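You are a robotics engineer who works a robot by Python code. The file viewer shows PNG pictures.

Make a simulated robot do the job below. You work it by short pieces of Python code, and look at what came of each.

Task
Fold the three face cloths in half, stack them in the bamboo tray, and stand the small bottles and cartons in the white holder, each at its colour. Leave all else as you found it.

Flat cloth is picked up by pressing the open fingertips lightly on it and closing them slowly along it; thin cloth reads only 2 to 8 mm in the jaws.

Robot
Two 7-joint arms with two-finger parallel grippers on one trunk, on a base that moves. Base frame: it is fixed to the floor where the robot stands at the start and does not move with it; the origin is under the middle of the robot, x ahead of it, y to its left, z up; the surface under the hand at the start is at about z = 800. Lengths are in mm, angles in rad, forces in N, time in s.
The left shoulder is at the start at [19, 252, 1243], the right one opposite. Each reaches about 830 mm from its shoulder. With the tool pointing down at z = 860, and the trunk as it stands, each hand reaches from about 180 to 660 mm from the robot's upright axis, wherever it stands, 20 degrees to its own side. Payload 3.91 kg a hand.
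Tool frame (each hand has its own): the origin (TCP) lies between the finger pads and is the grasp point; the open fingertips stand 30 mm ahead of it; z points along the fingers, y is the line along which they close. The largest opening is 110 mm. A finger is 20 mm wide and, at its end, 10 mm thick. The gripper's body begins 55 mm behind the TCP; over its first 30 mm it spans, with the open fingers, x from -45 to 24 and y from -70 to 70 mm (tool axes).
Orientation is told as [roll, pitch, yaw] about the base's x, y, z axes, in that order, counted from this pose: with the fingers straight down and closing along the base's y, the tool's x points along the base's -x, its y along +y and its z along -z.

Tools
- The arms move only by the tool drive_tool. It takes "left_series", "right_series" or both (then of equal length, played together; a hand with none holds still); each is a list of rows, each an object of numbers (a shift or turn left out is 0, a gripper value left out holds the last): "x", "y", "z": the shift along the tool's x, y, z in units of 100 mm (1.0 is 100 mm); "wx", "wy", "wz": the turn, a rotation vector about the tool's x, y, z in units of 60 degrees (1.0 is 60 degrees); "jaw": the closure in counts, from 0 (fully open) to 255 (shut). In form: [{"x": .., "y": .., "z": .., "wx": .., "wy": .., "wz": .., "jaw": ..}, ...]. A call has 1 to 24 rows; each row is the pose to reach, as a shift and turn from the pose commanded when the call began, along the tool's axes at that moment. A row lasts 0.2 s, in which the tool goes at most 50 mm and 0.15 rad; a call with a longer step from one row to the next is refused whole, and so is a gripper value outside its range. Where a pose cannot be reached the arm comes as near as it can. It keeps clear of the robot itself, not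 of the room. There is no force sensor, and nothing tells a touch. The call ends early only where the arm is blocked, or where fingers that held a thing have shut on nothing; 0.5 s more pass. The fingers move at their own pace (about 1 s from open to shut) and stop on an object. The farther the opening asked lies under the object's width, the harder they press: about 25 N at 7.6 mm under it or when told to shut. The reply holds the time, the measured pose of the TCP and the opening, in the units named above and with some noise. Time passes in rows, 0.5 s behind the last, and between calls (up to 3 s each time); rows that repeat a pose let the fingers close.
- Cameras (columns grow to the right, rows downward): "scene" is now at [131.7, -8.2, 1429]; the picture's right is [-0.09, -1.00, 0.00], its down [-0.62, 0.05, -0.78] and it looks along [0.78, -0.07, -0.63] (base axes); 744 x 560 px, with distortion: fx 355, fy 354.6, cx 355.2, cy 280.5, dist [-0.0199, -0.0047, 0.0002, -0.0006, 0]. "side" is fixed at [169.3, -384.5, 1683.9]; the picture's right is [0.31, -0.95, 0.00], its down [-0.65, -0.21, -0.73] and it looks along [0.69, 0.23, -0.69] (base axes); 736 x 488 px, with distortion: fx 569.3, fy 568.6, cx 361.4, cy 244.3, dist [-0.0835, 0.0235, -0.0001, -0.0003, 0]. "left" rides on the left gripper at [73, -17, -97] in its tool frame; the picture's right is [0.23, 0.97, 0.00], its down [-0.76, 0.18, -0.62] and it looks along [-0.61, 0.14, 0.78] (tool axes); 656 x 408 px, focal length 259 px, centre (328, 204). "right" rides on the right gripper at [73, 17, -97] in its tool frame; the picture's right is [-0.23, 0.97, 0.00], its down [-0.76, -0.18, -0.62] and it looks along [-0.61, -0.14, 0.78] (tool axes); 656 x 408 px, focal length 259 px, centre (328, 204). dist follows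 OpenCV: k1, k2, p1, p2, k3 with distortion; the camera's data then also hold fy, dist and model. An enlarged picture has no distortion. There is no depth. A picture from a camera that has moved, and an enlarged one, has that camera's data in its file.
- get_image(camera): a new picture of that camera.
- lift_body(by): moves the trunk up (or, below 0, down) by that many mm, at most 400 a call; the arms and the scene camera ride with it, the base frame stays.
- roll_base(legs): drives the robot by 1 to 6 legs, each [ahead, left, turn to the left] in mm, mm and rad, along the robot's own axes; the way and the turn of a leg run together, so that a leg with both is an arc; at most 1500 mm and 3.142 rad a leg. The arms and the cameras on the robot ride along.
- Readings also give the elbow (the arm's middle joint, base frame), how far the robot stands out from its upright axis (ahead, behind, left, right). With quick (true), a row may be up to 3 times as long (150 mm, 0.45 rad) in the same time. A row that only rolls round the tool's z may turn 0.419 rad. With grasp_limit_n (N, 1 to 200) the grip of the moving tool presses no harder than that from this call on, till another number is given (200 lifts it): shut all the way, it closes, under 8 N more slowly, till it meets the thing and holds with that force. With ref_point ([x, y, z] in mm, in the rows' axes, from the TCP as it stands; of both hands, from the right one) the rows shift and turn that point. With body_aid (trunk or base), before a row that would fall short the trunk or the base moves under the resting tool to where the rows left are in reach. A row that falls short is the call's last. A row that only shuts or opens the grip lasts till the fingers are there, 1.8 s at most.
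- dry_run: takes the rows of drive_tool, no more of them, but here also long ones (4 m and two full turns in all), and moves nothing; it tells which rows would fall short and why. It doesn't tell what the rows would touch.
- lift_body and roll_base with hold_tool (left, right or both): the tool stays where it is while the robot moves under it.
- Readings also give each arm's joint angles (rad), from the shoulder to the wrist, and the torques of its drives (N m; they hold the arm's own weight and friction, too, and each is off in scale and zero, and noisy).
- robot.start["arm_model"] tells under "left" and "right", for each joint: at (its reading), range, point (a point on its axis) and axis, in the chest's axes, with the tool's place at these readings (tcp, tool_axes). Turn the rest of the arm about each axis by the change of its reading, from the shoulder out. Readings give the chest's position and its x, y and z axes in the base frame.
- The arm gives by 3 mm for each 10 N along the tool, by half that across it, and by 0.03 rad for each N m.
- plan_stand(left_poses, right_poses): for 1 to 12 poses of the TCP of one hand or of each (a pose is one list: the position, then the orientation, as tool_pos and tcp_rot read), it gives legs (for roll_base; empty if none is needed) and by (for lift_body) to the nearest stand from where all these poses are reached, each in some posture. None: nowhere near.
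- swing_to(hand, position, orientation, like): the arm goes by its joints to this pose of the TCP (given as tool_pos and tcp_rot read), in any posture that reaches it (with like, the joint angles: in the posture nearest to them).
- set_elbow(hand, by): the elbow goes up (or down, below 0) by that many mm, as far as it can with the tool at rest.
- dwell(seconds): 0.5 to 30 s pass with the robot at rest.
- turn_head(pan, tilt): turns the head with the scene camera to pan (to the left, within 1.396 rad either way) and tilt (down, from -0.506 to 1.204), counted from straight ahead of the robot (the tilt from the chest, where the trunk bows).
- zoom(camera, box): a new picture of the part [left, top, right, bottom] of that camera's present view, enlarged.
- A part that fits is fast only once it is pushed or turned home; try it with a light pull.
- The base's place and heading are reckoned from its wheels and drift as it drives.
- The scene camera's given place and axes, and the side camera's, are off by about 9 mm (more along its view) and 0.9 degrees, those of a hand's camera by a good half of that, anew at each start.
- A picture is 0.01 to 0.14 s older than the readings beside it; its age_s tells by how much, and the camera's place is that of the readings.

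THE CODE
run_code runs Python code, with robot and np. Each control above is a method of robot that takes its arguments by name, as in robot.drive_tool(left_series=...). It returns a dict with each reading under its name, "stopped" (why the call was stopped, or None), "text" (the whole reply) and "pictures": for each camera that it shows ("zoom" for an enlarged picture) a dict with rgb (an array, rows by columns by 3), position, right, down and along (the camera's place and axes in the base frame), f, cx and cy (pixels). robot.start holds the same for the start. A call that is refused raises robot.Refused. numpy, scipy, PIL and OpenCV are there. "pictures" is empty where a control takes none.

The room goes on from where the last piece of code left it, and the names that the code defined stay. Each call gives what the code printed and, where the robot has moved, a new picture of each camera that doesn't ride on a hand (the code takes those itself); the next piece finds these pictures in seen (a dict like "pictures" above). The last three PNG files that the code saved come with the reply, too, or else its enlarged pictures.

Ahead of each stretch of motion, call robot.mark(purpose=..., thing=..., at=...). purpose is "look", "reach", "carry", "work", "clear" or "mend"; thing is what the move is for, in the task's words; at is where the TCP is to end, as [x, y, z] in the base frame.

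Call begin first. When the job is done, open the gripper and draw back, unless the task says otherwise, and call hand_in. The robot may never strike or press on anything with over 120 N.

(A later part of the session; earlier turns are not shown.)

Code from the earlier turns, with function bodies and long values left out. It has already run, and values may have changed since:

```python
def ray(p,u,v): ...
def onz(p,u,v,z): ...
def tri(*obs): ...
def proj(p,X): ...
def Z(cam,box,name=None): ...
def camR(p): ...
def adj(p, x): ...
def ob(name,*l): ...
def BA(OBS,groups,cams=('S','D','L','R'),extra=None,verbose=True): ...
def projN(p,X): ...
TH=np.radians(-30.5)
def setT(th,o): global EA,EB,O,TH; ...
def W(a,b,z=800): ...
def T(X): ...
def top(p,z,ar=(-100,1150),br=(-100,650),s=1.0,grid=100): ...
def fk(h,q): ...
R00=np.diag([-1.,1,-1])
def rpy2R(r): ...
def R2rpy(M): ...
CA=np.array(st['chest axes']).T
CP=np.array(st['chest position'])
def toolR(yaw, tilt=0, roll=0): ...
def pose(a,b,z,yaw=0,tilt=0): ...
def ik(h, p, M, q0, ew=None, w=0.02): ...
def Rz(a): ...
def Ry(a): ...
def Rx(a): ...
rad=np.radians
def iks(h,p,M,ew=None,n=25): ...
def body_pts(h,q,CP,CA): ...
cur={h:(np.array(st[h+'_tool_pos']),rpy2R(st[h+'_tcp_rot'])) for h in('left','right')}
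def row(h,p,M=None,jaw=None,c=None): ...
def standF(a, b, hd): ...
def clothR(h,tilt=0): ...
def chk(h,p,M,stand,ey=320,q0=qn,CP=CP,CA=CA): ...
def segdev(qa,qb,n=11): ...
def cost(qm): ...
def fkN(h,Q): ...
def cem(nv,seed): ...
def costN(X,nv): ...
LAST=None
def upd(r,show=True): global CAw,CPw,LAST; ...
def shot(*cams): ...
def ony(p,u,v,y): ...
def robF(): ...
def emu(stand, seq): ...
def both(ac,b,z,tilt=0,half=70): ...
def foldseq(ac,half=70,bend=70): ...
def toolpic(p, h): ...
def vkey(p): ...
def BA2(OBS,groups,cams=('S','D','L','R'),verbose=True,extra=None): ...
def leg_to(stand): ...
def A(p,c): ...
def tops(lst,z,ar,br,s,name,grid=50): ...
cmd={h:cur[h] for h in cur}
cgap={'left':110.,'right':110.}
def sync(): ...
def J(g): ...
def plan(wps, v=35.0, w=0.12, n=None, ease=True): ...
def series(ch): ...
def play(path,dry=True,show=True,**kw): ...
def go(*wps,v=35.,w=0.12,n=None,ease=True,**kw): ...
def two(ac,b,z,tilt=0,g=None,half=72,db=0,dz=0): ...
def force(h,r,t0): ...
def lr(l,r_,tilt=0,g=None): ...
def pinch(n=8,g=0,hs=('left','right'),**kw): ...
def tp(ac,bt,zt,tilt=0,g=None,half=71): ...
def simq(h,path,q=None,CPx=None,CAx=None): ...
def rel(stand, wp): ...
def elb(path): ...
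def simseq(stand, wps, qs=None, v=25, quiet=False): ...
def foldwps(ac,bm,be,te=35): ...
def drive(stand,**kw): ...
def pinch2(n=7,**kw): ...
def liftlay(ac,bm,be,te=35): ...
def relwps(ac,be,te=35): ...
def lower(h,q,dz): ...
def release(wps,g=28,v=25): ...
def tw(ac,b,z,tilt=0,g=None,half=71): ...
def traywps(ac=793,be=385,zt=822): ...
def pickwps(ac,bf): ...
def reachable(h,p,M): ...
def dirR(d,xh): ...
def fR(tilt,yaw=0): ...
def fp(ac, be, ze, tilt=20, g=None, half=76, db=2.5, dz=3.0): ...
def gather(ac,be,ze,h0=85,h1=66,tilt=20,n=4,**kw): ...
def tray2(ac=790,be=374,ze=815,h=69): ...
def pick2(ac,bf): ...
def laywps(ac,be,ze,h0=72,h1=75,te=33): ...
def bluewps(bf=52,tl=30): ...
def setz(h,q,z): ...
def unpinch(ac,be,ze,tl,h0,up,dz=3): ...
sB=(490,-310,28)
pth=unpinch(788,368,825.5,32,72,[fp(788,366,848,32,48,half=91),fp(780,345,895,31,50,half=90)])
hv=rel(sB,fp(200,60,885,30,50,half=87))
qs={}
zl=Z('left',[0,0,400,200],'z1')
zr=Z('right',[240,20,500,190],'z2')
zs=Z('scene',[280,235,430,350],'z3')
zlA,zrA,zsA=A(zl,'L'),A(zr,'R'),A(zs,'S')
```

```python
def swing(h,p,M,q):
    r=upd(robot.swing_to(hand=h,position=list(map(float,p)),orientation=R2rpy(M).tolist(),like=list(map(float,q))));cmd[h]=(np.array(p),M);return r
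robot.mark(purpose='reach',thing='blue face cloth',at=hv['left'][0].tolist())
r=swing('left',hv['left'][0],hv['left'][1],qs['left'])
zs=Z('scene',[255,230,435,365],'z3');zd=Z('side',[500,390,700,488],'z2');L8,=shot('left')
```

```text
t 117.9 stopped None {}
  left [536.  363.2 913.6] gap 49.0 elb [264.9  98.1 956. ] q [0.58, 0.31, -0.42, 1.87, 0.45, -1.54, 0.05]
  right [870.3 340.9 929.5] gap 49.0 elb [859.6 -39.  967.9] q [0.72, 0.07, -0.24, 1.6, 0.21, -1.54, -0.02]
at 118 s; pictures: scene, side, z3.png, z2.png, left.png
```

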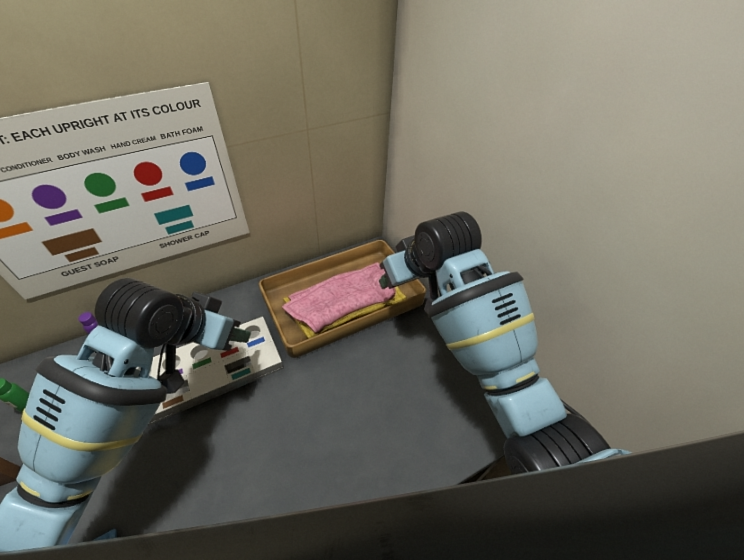

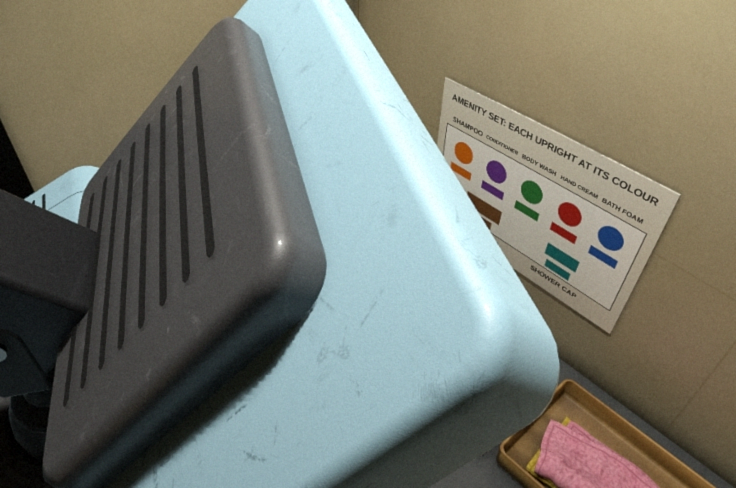

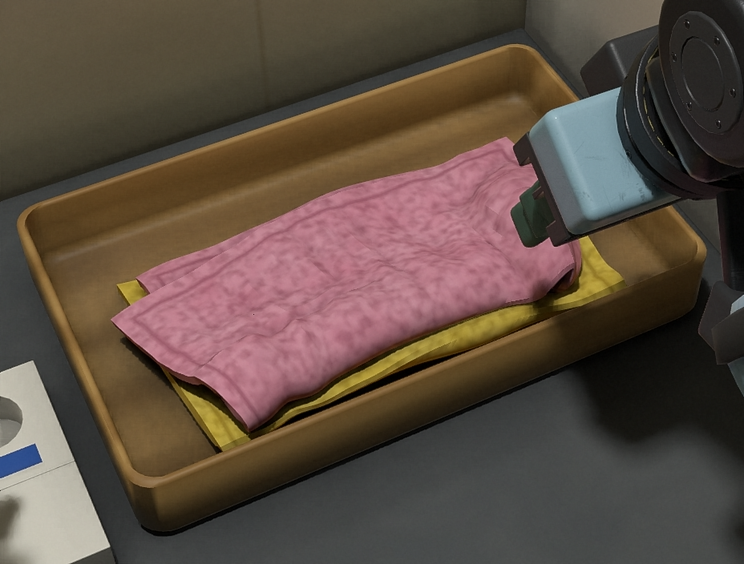

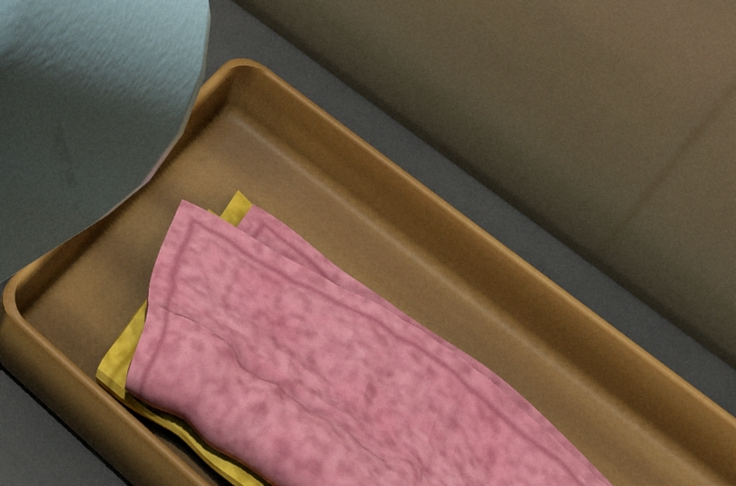

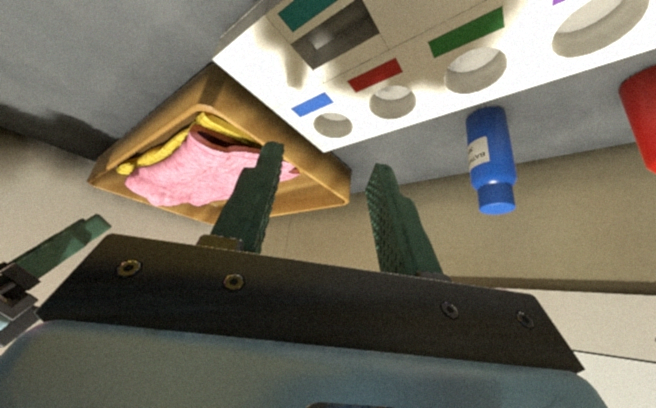

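```python
zsA,zdA=A(zs,'S'),A(zd,'D')
for n,a,b in[('yel botL',(117,284),(238,189)),('pink botL',(136,277),(252,205)),('pink topL',(111,320),(182,200)),('pink foldL',(250,430),(127,390)),('yel foldL',(222,451),(98,376))]:
    X,e=tri((zsA,*a),(zdA,*b));print(n,T(X),np.round(e,1),T(onz(zsA,*a,815)))
zl=Z('left',[100,95,320,225],'z1')
tops([zsA],820,(610,970),(310,560),2,'t1')
```

```text
yel botL [669.  506.4 782.9] [3.2 3.2] [663.6 481.5 815. ]
pink botL [679.5 499.7 790.2] [3.7 3.7] [674.4 481.9 815. ]
pink topL [656.5 469.8 797.8] [3.2 3.2] [653.2 458.9 815. ]
pink foldL [697.7 367.7 802. ] [3.1 3.1] [694.4 362.1 815. ]
yel foldL [682.8 370.8 788. ] [3.6 3.6] [677.6 356.4 815. ]
at 118 s; pictures: z1.png, t1.png
```

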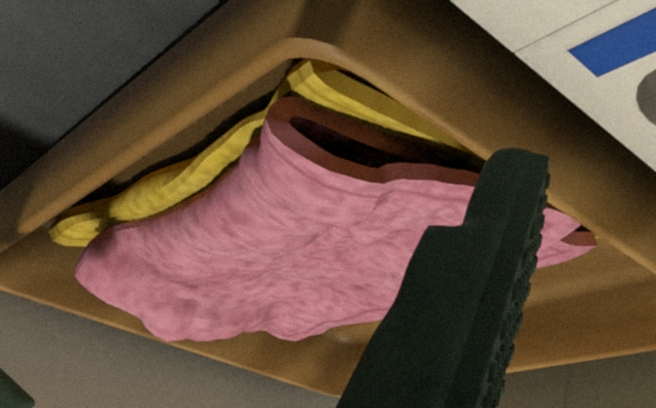

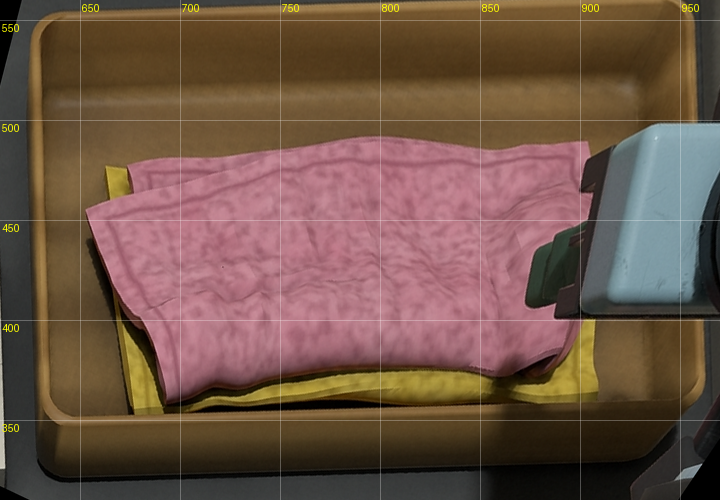

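```python
def one(h,a,b,z,tilt=25,yaw=0,g=None,off=(10,0,30.)):
    M=fR(tilt,yaw);return {h:(W(a,b,z)-M@np.array(off),M,g)}
w=[one('left',640,415,875,27,-38,10),one('left',686,438,840,26,-32,0),one('left',686,438,816,26,-32,0)]
pth=plan(w,24);elb(pth)
robot.mark(purpose='mend',thing='pink face cloth',at=w[-1]['left'][0].tolist())
r=play(pth);print((cur['left'][0]-cmd['left'][0]).round(1),r['left_joint torques'])
zl=Z('left',[130,50,530,290],'z1');zd=Z('side',[500,390,700,488],'z2')
```

```text
left elbow a 280.0 421.0 zmin 958.0 end [ 421.  146. 1012.] [0.92, -0.09, -0.55, 1.02, 0.18, -1.25, 0.27] err 0.0
t 120.3 stopped None {}
  left [683.9 435.1 847.2] gap 0.0 elb [ 420.6  146.6 1012.1] q [0.92, -0.09, -0.55, 1.02, 0.18, -1.24, 0.27]
  right [870.4 340.8 928.5] gap 49.0 elb [860.1 -39.9 967.9] q [0.72, 0.07, -0.24, 1.6, 0.21, -1.54, -0.02]
[ 0.5 -0.4 -0.1] [18.1, -3.98, 1.85, 6.53, 0.03, 0.35, 0.03]
at 120 s; pictures: scene, side, z1.png, z2.png
```

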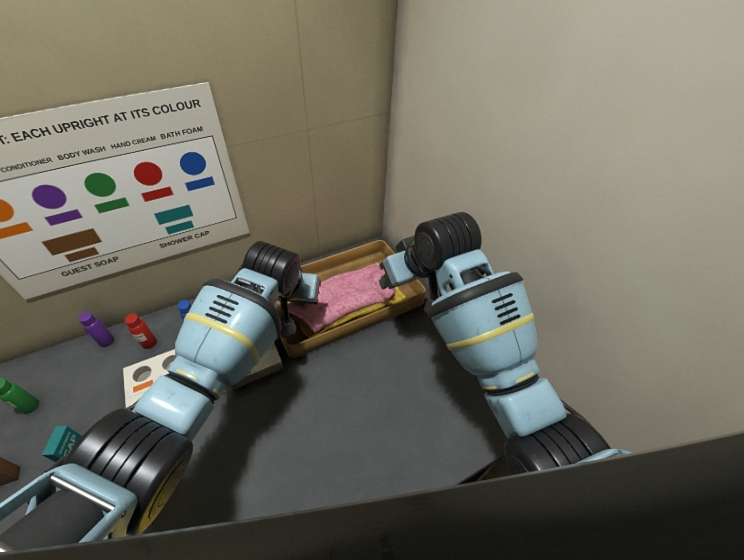

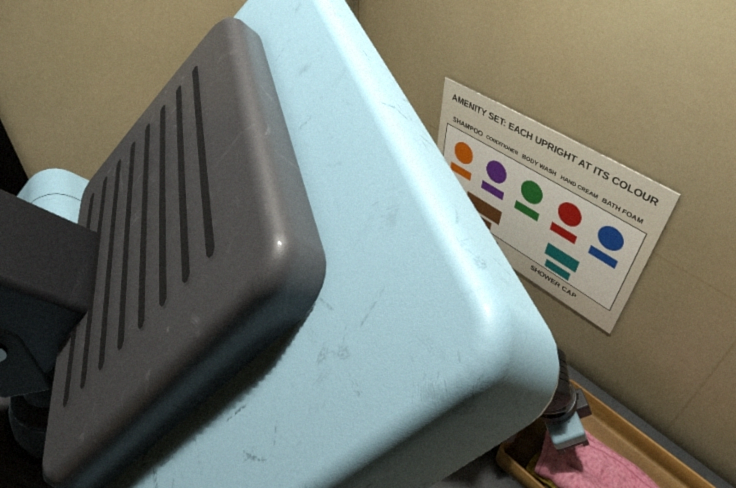

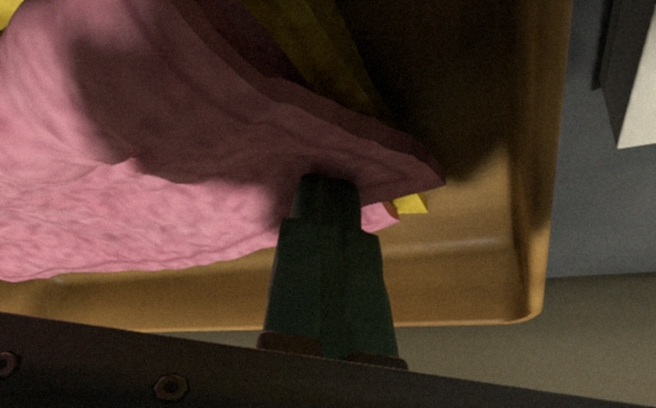

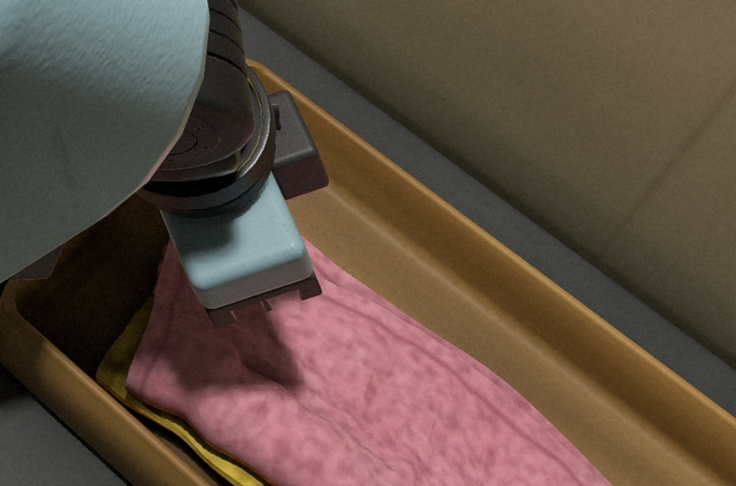

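```python
r=go(one('left',686,438,813.5,26,-32,0),one('left',700,465,812.5,26,-32,0),v=7)
print((cur['left'][0]-cmd['left'][0]).round(1),r['left_joint torques'])
zl=Z('left',[130,50,530,290],'z1');zd=Z('side',[500,390,700,488],'z2')
```

```text
t 122.1 stopped None {}
  left [697.6 461.2 844.5] gap 0.0 elb [ 446.4  164.4 1045. ] q [1.04, -0.15, -0.53, 0.76, 0.2, -1.13, 0.23]
  right [870.3 340.7 928.5] gap 49.0 elb [860.1 -39.9 967.9] q [0.72, 0.07, -0.24, 1.6, 0.21, -1.54, -0.02]
[-0.2  0.4  0.7] [18.79, -3.35, 0.72, 5.68, 0.0, 0.26, 0.19]
at 122 s; pictures: scene, side, z1.png, z2.png
```

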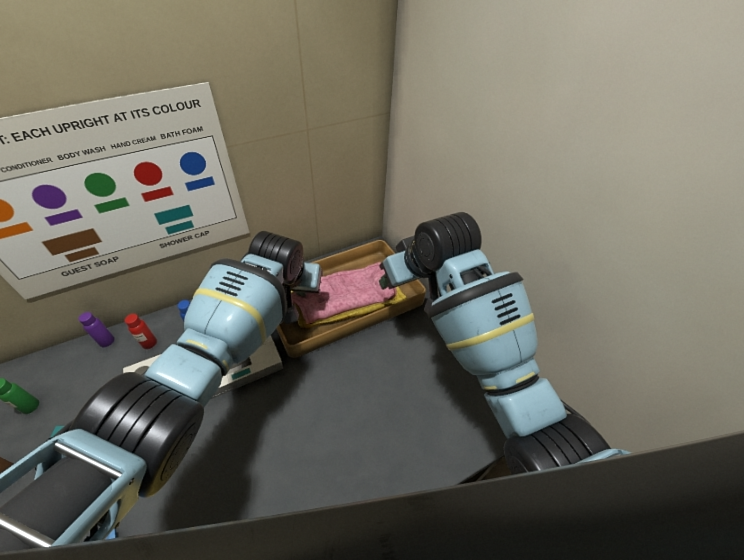

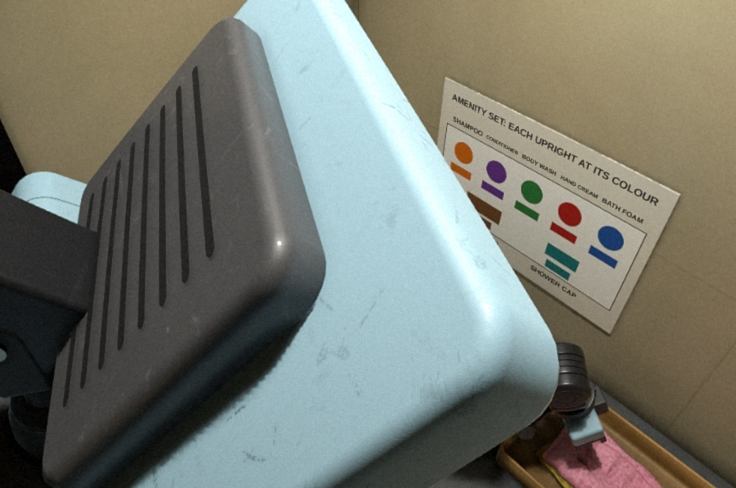

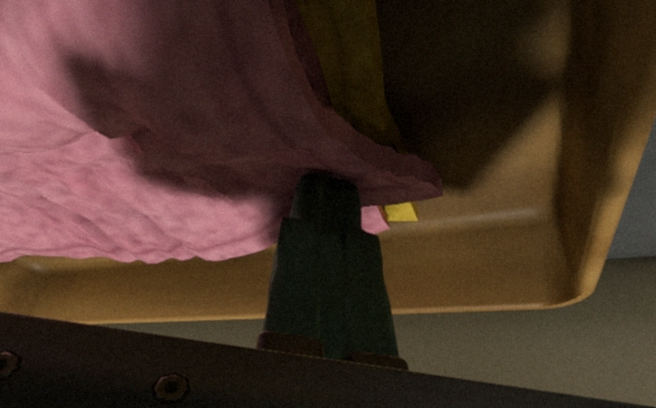

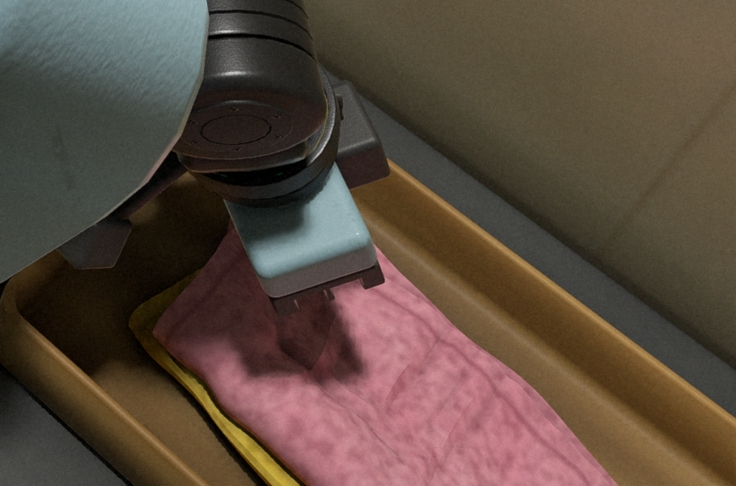

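```python
r=go(one('left',694,453,812.5,26,-32,0),v=7,show=False)
r=go(one('left',690,448,835,26,-25,14),one('left',672,440,850,24,-10,34),v=14)
L8,=shot('left');zl=Z('left',[130,50,530,290],'z1');zs=Z('scene',[255,230,435,365],'z3');zr=Z('right',[456,0,656,130],'z2')
```

```text
t 124.4 stopped None {}
  left [671.4 436.6 881.9] gap 33.9 elb [ 438.9  145.9 1020.9] q [0.95, -0.14, -0.51, 1.06, -0.0, -1.44, 0.63]
  right [870.3 340.9 928.6] gap 49.0 elb [860.1 -39.9 967.9] q [0.72, 0.07, -0.24, 1.6, 0.21, -1.54, -0.02]
at 124 s; pictures: scene, side, z1.png, z3.png, z2.png
```

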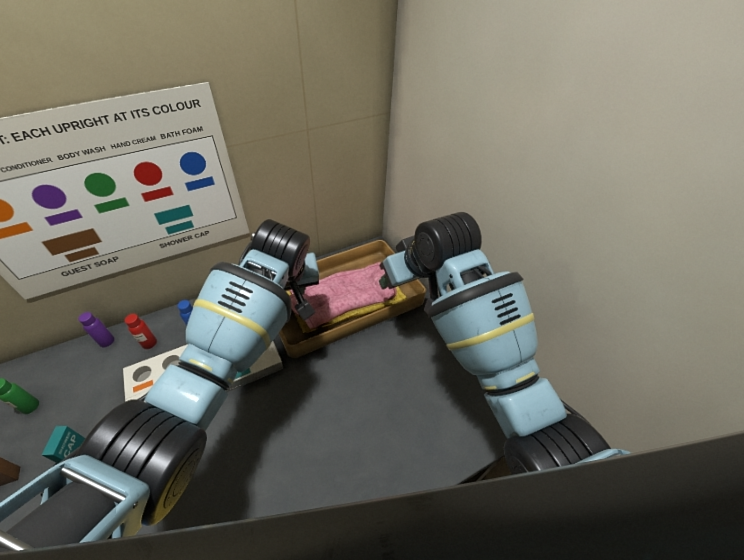

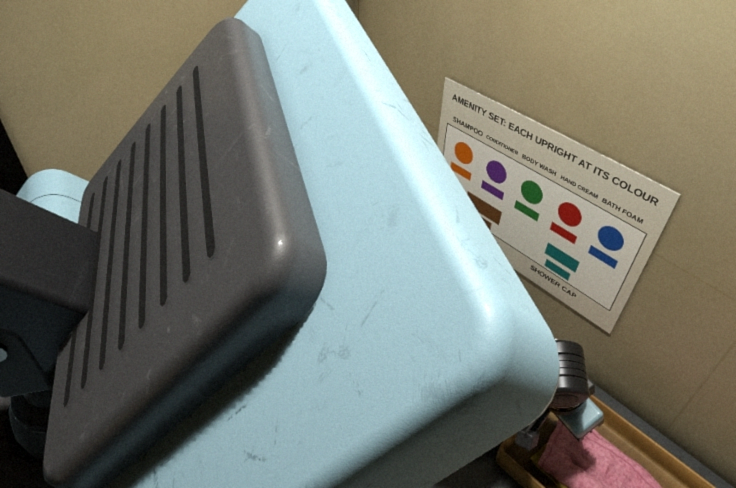

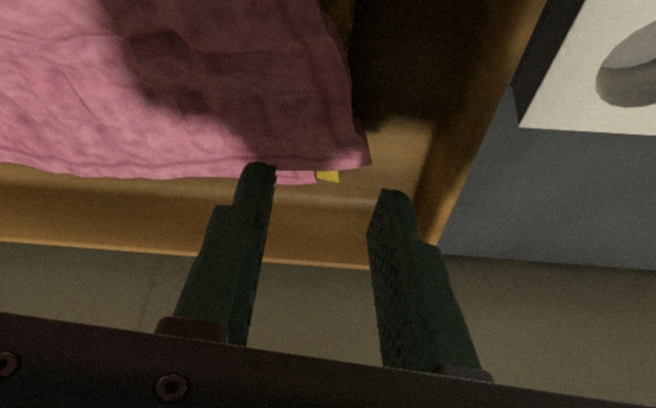

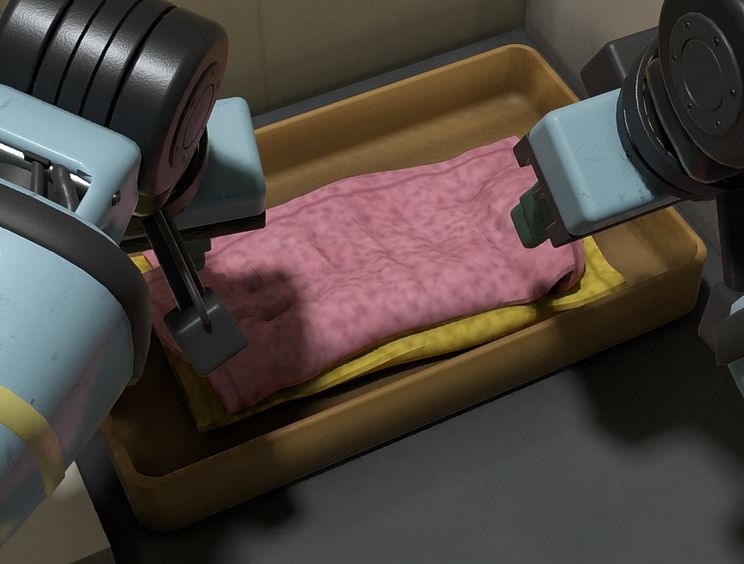

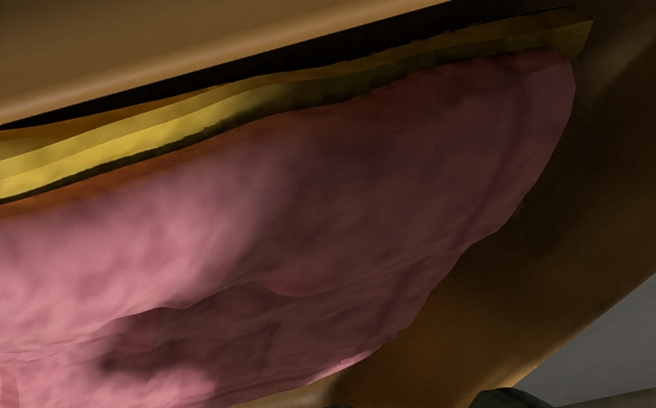

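```python
zlA=A(zl,'L');zrA=A(zr,'R')
for z in(806,811,816):print(z,'top',T(onz(zlA,371,165,z)),'pinkbot',T(onz(zlA,316,183,z-5)),'yel',T(onz(zlA,339,182,z-10)),'edge',T(onz(zlA,352,105,z)))
print('tray wall',[T(onz(zlA,u,v,836)) for u,v in[(437,250),(490,125),(545,5)]])
z1=Z('left',[270,90,400,180],'z1')
```

```text
806 top [655.4 484.6 806. ] pinkbot [681.4 508.3 801. ] yel [669.5 512.2 796. ] edge [667.2 450.2 806. ]
811 top [656.  478.7 811. ] pinkbot [681.  501.8 806. ] yel [669.5 505.8 801. ] edge [667.3 445.6 811. ]
816 top [656.5 472.8 816. ] pinkbot [680.6 495.3 811. ] yel [669.5 499.3 806. ] edge [667.4 441.  816. ]
tray wall [array([620.1, 505.7, 836. ]), array([624.6, 425.9, 836. ]), array([625.8, 388.5, 836. ])]
at 124 s; pictures: z1.png
```

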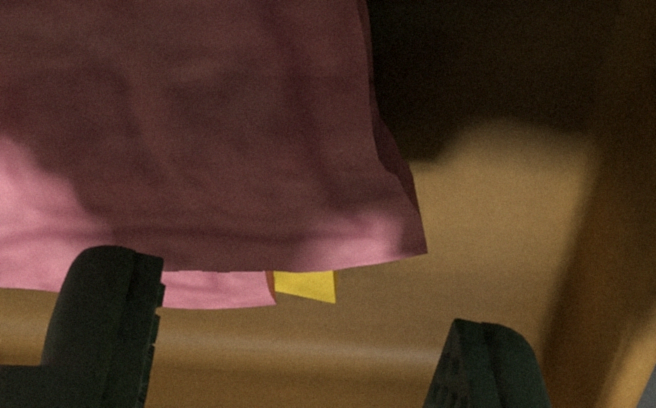

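```python
def cR(tilt,roll,yaw=0):return Rz(TH+rad(yaw))@Ry(-rad(tilt))@Rx(rad(roll))@R00
Mc=cR(16,-8);print(T(W(0,0,0)+Mc[:,2]*100))
def cpose(a,b,z,g,M=Mc):
    # a,b,z: near inner tip corner of the right finger (tool -y)
    return {'left':(W(a,b,z)-M@np.array([10,-g/2,30.]),M,g)}
w=[cpose(687,453,832,34),cpose(687,453,812.5,34)]
pth=plan(w,12);elb(pth)
p,M,_=w[-1]['left'];print([T(p+M@np.array(x,float)) for x in([10,17,30],[-10,17,30],[10,27,30],[0,33,5],[0,35,-10])])
r=play(pth);print((cur['left'][0]-cmd['left'][0]).round(1))
z1=Z('left',[240,100,420,220],'z1')
```

```text
[ 13.9  27.3 -95.2]
left elbow a 443.0 449.0 zmin 1029.0 end [ 449.  161. 1044.] [1.03, -0.17, -0.38, 0.77, 0.1, -1.29, 0.67] err 0.0
[array([653.3, 454.3, 808. ]), array([653.3, 473.5, 813.5]), array([643.4, 454.7, 806.6]), array([634. , 457.7, 832.4]), array([629.9, 453.7, 846.4])]
t 125.6 stopped None {}
  left [666.5 455.2 842.4] gap 33.9 elb [ 450.6  160.9 1044.9] q [1.03, -0.18, -0.37, 0.76, 0.09, -1.3, 0.67]
  right [870.3 340.7 928.6] gap 49.0 elb [860.1 -39.9 967.9] q [0.72, 0.07, -0.24, 1.6, 0.21, -1.54, -0.02]
[-0.1 -0.5  0.9]
at 126 s; pictures: scene, side, z1.png
```

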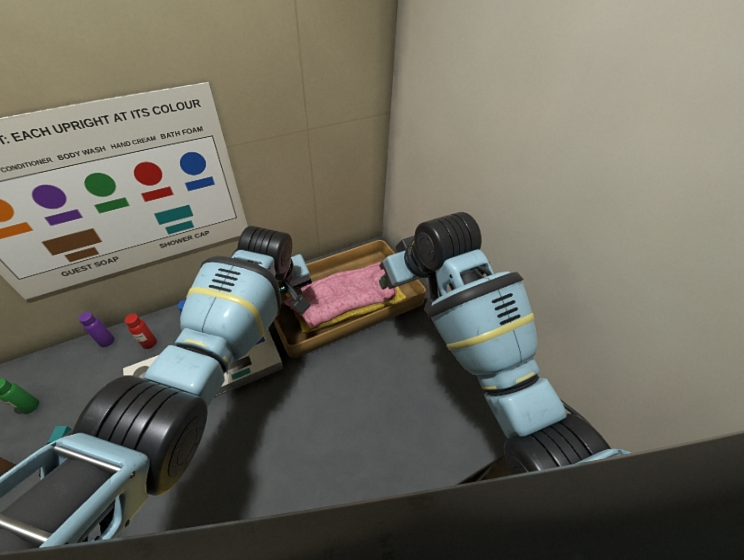

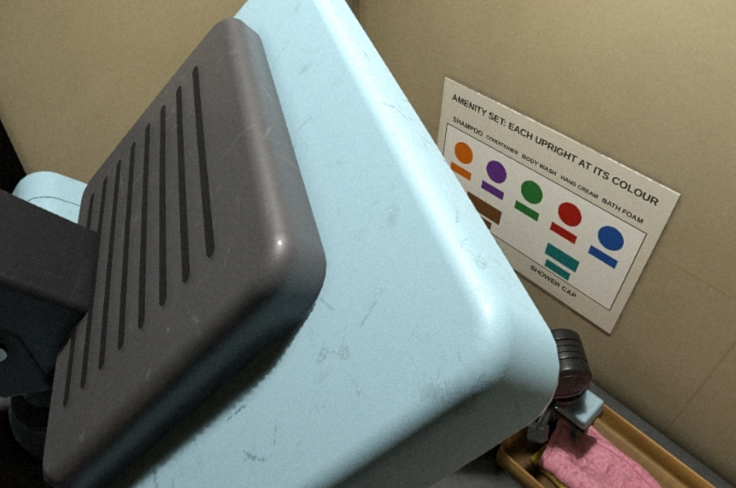

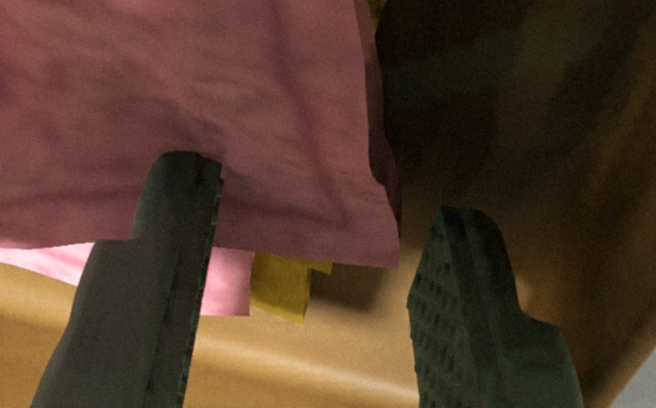

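```python
pth=[cpose(687,453,812.5,g) for g in(26,18,10,2)];pth[-1]['left']=pth[-1]['left'][:2]+(0,)
try:r=play(pth,dry=False)
except RuntimeError:r=play(pth[-1:],dry=False)
z1=Z('left',[240,100,420,220],'z1');zs=Z('scene',[255,230,435,365],'z3')
```

```text
t 127.2 stopped None {}
  left [681.9 454.3 844.2] gap 3.0 elb [ 462.9  163.5 1057. ] q [1.08, -0.21, -0.37, 0.68, 0.09, -1.26, 0.69]
  right [870.3 340.7 928.5] gap 49.0 elb [860.1 -39.9 967.9] q [0.72, 0.07, -0.24, 1.6, 0.21, -1.54, -0.02]
at 127 s; pictures: scene, side, z1.png, z3.png
```

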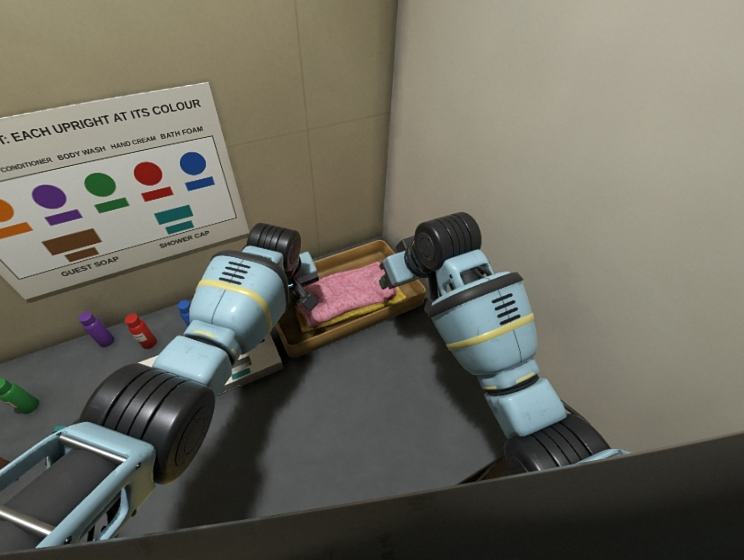

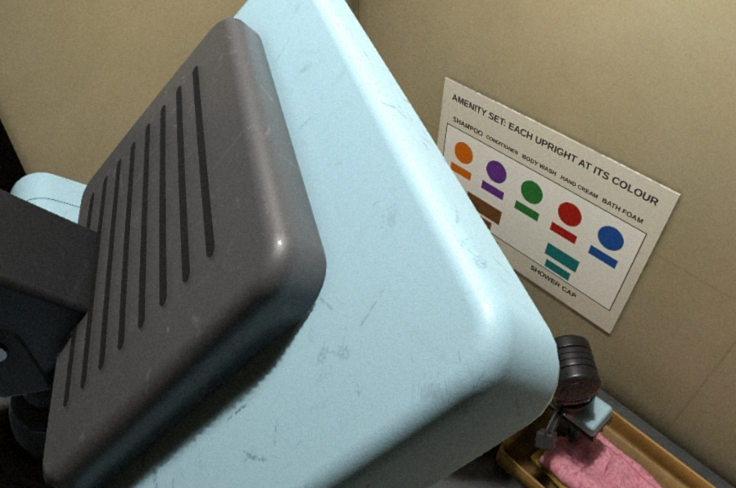

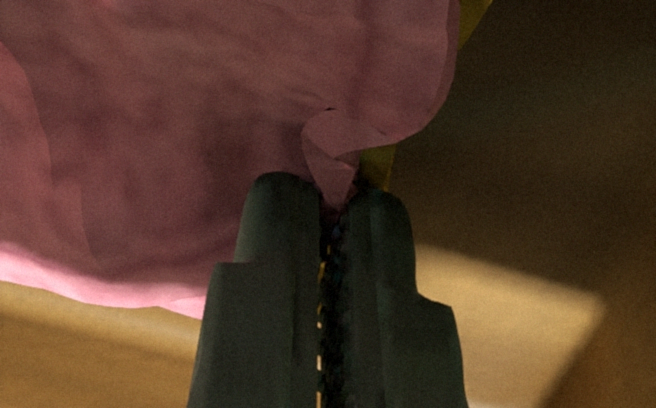

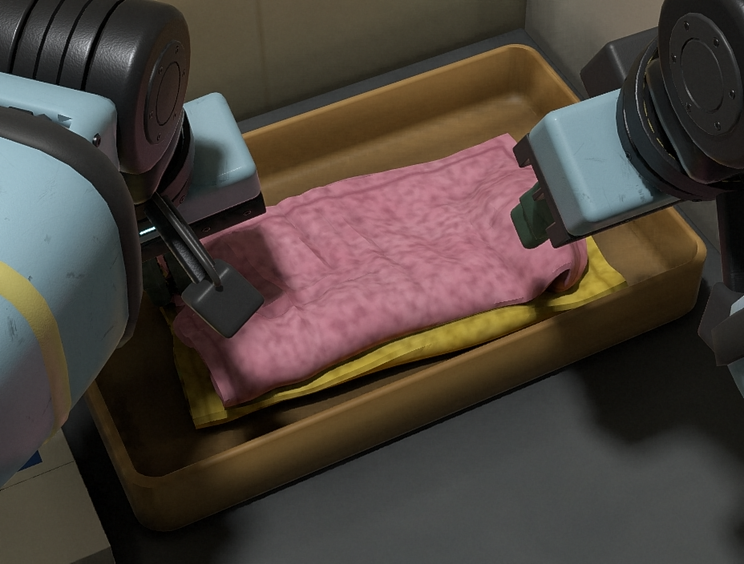

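```python
M2=cR(24,-4)
w=[cpose(688,455,830,0,cR(19,-7)),cpose(694,474,834,0,M2),cpose(698,486,822,0,M2)]
pth=plan(w,9);elb(pth);r=play(pth)
z1=Z('left',[200,70,460,240],'z1');zs=Z('scene',[255,230,435,365],'z3');zd=Z('side',[500,390,700,488],'z2')
```

```text
left elbow a 460.0 493.0 zmin 1051.0 end [ 493.  176. 1107.] [1.24, -0.28, -0.42, 0.35, -0.02, -1.05, 0.78] err 0.0
t 129.1 stopped None {}
  left [696.3 482.8 853.5] gap 3.0 elb [ 493.1  175.6 1106.1] q [1.24, -0.28, -0.42, 0.36, -0.02, -1.05, 0.78]
  right [870.3 340.7 928.4] gap 49.0 elb [860.1 -39.9 967.9] q [0.72, 0.07, -0.24, 1.6, 0.21, -1.54, -0.02]
at 129 s; pictures: scene, side, z1.png, z3.png, z2.png
```

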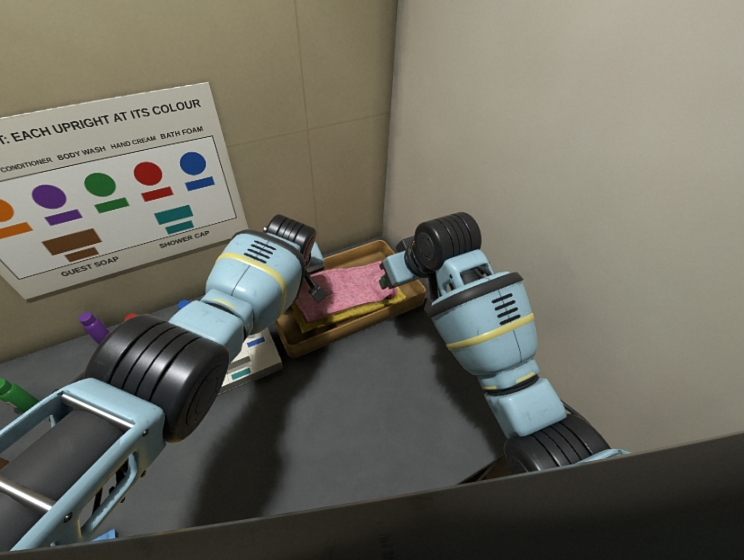

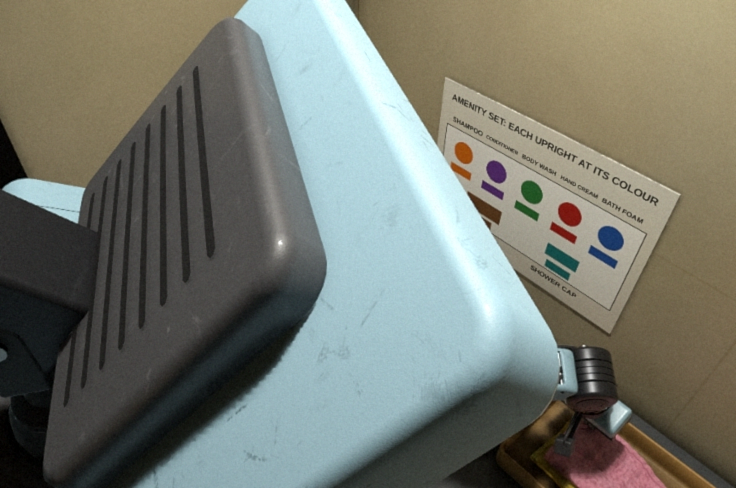

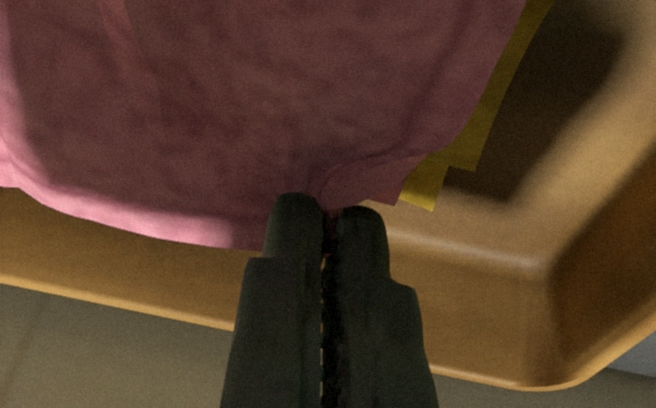

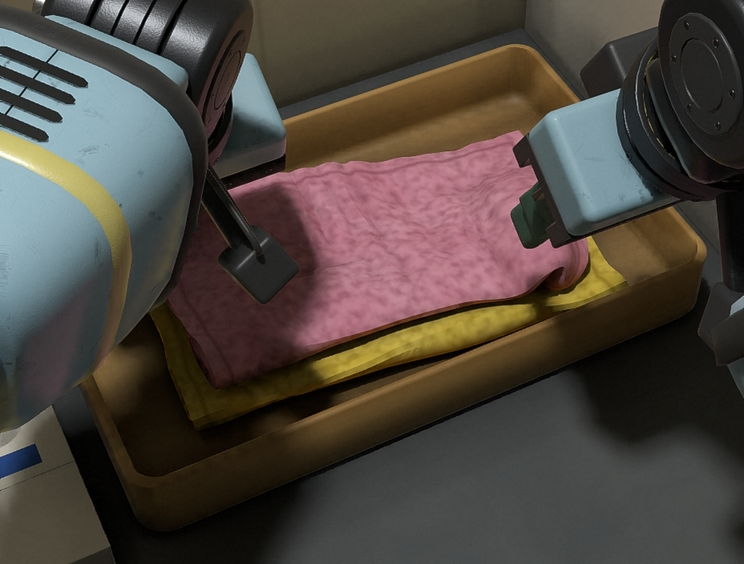

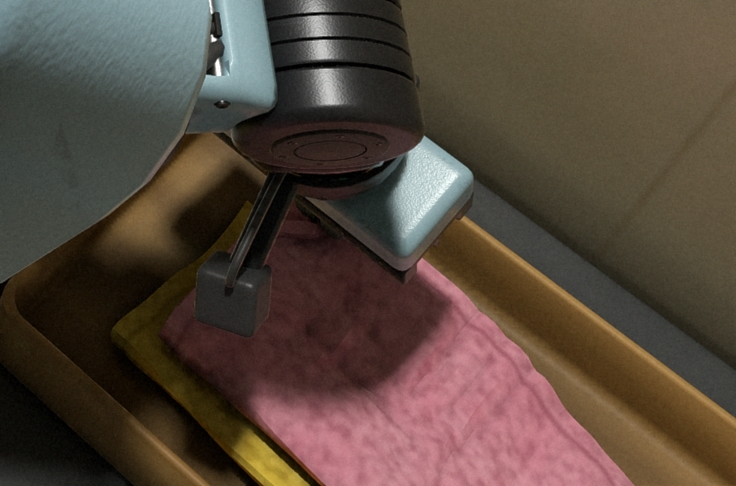

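```python
pth=plan([cpose(696,480,820,0,M2)],n=2)+[cpose(696,480,820,g,M2) for g in(12,24,34)]
r=play(pth,dry=False,show=False)
r=go(cpose(695,470,850,38,M2),one('left',660,420,890,27,-15,46),v=22)
L8,=shot('left');zl=Z('left',[60,40,460,290],'z1')
robot.mark(purpose='reach',thing='blue face cloth',at=hv['left'][0].tolist())
cgap['left']=46
r=swing('left',hv['left'][0],hv['left'][1],qs['left'])
zs=Z('scene',[255,230,435,365],'z3');zd=Z('side',[500,390,700,488],'z2')
```

```text
t 132.2 stopped None {}
  left [659.2 415.4 921.4] gap 44.6 elb [ 413.5  139.2 1002.1] q [0.88, -0.07, -0.54, 1.34, 0.03, -1.57, 0.57]
  right [870.4 340.8 928.5] gap 49.0 elb [860.1 -39.9 967.9] q [0.72, 0.07, -0.24, 1.6, 0.21, -1.54, -0.02]
t 133.8 stopped None {}
  left [536.5 362.2 913.4] gap 44.6 elb [266.7  96.9 954. ] q [0.58, 0.3, -0.42, 1.87, 0.44, -1.54, 0.05]
  right [870.6 340.8 928.6] gap 49.0 elb [859.8 -39.3 967.1] q [0.72, 0.07, -0.24, 1.6, 0.21, -1.54, -0.02]
at 134 s; pictures: scene, side, z1.png, z3.png, z2.png
```

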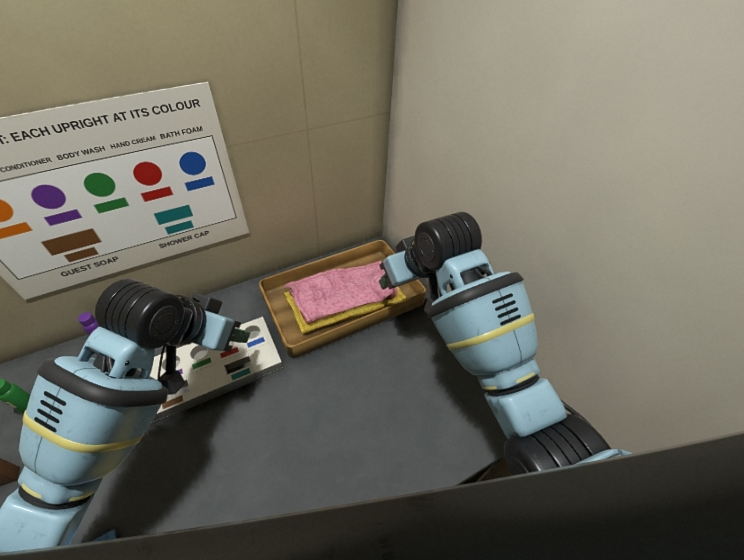

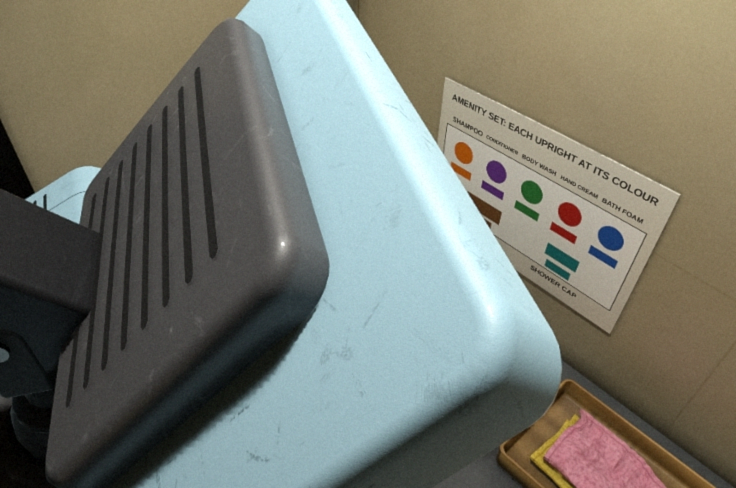

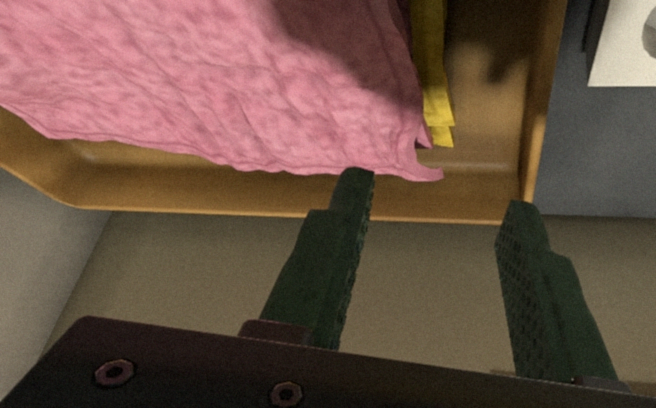

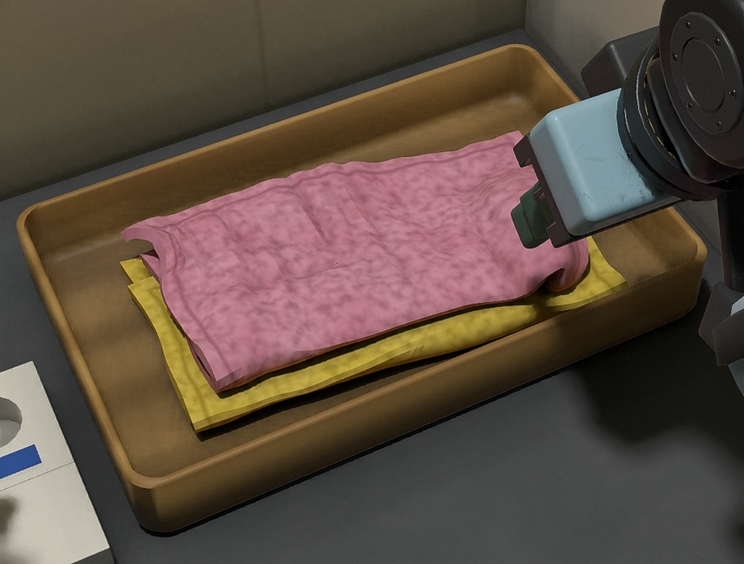

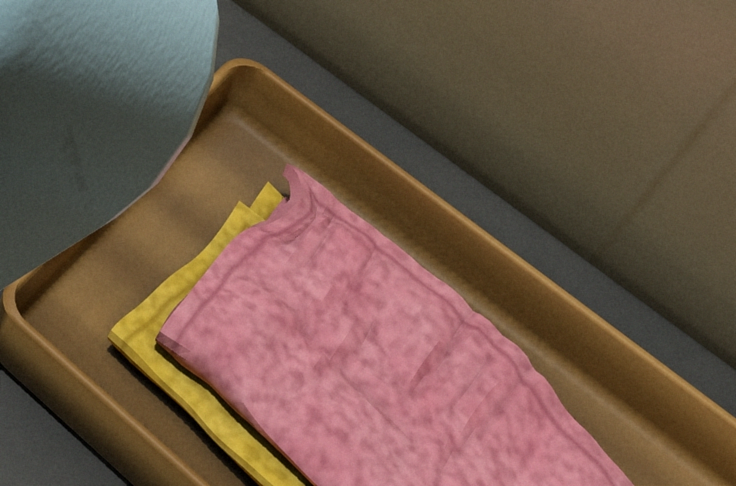

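```python
z2=Z('right',[270,60,370,130],'z2');z3=Z('scene',[365,265,420,312],'z3')
```

```text
at 134 s; pictures: z2.png, z3.png
```

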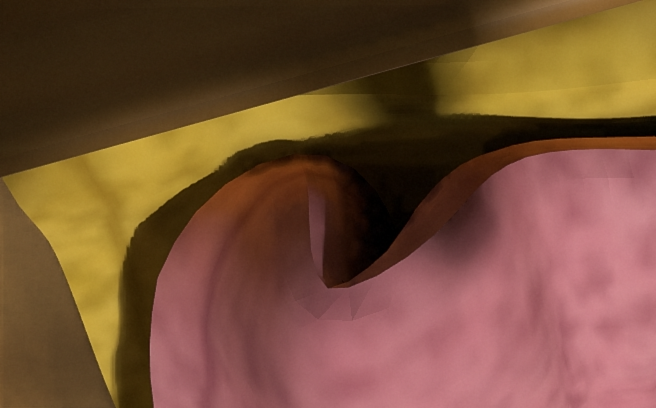

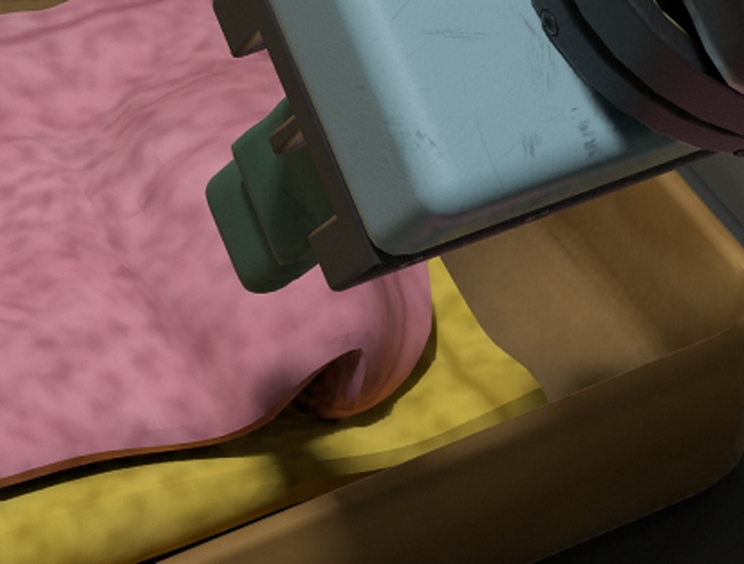

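```python
zA,zB=A(z2,'R'),A(z3,'S')
for n,a,b in[('apex',(330,288),(358,350)),('foot',(480,160),(262,420)),('bottom',(300,160),(335,416)),('bulge',(152,310),(433,320))]:
    X,e=tri((zA,*a),(zB,*b));print(n,T(X),np.round(e,1))
```

```text
apex [872.3 368.1 845.2] [1.3 1.3]
foot [854.1 369.4 832.2] [0.2 0.2]
bottom [875.1 377.7 815.7] [1.5 1.5]
bulge [895.  377.8 833.2] [2. 2.]
at 134 s; pictures: none, as the robot has not moved
```

```python
w=[one('right',879,366,856,24,0,46),one('right',879,371,829,22,0,46)]
robot.mark(purpose='mend',thing='pink face cloth',at=w[-1]['right'][0].tolist())
r=go(*w,v=18,show=False)
try:r=play([one('right',877,371,829,22,0,0)],dry=False)
except RuntimeError:r=play([one('right',877,371,829,22,0,0)],dry=False)
z1=Z('right',[230,70,430,210],'z1')
if r['right_finger_gap']>2:r=go(one('right',878,374,858,22,0,0),v=10)
z2=Z('right',[230,70,430,210],'z2');z3=Z('scene',[345,245,430,325],'z3')
```

```text
t 136.1 stopped None {}
  left [536.3 362.5 913. ] gap 44.6 elb [266.7  96.9 954. ] q [0.58, 0.3, -0.42, 1.87, 0.44, -1.54, 0.05]
  right [877.2 369.6 860.3] gap 8.8 elb [856.5  -5.9 991. ] q [0.83, 0.03, -0.27, 1.21, 0.21, -1.43, -0.05]
t 137.5 stopped None {}
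  left [536.4 362.5 912.9] gap 44.6 elb [266.7  96.9 954. ] q [0.58, 0.3, -0.42, 1.87, 0.44, -1.54, 0.05]
  right [878.6 372.3 888.9] gap 8.8 elb [859.2   1.4 997. ] q [0.86, 0.03, -0.26, 1.26, 0.21, -1.51, -0.04]
at 137 s; pictures: scene, side, z1.png, z2.png, z3.png
```

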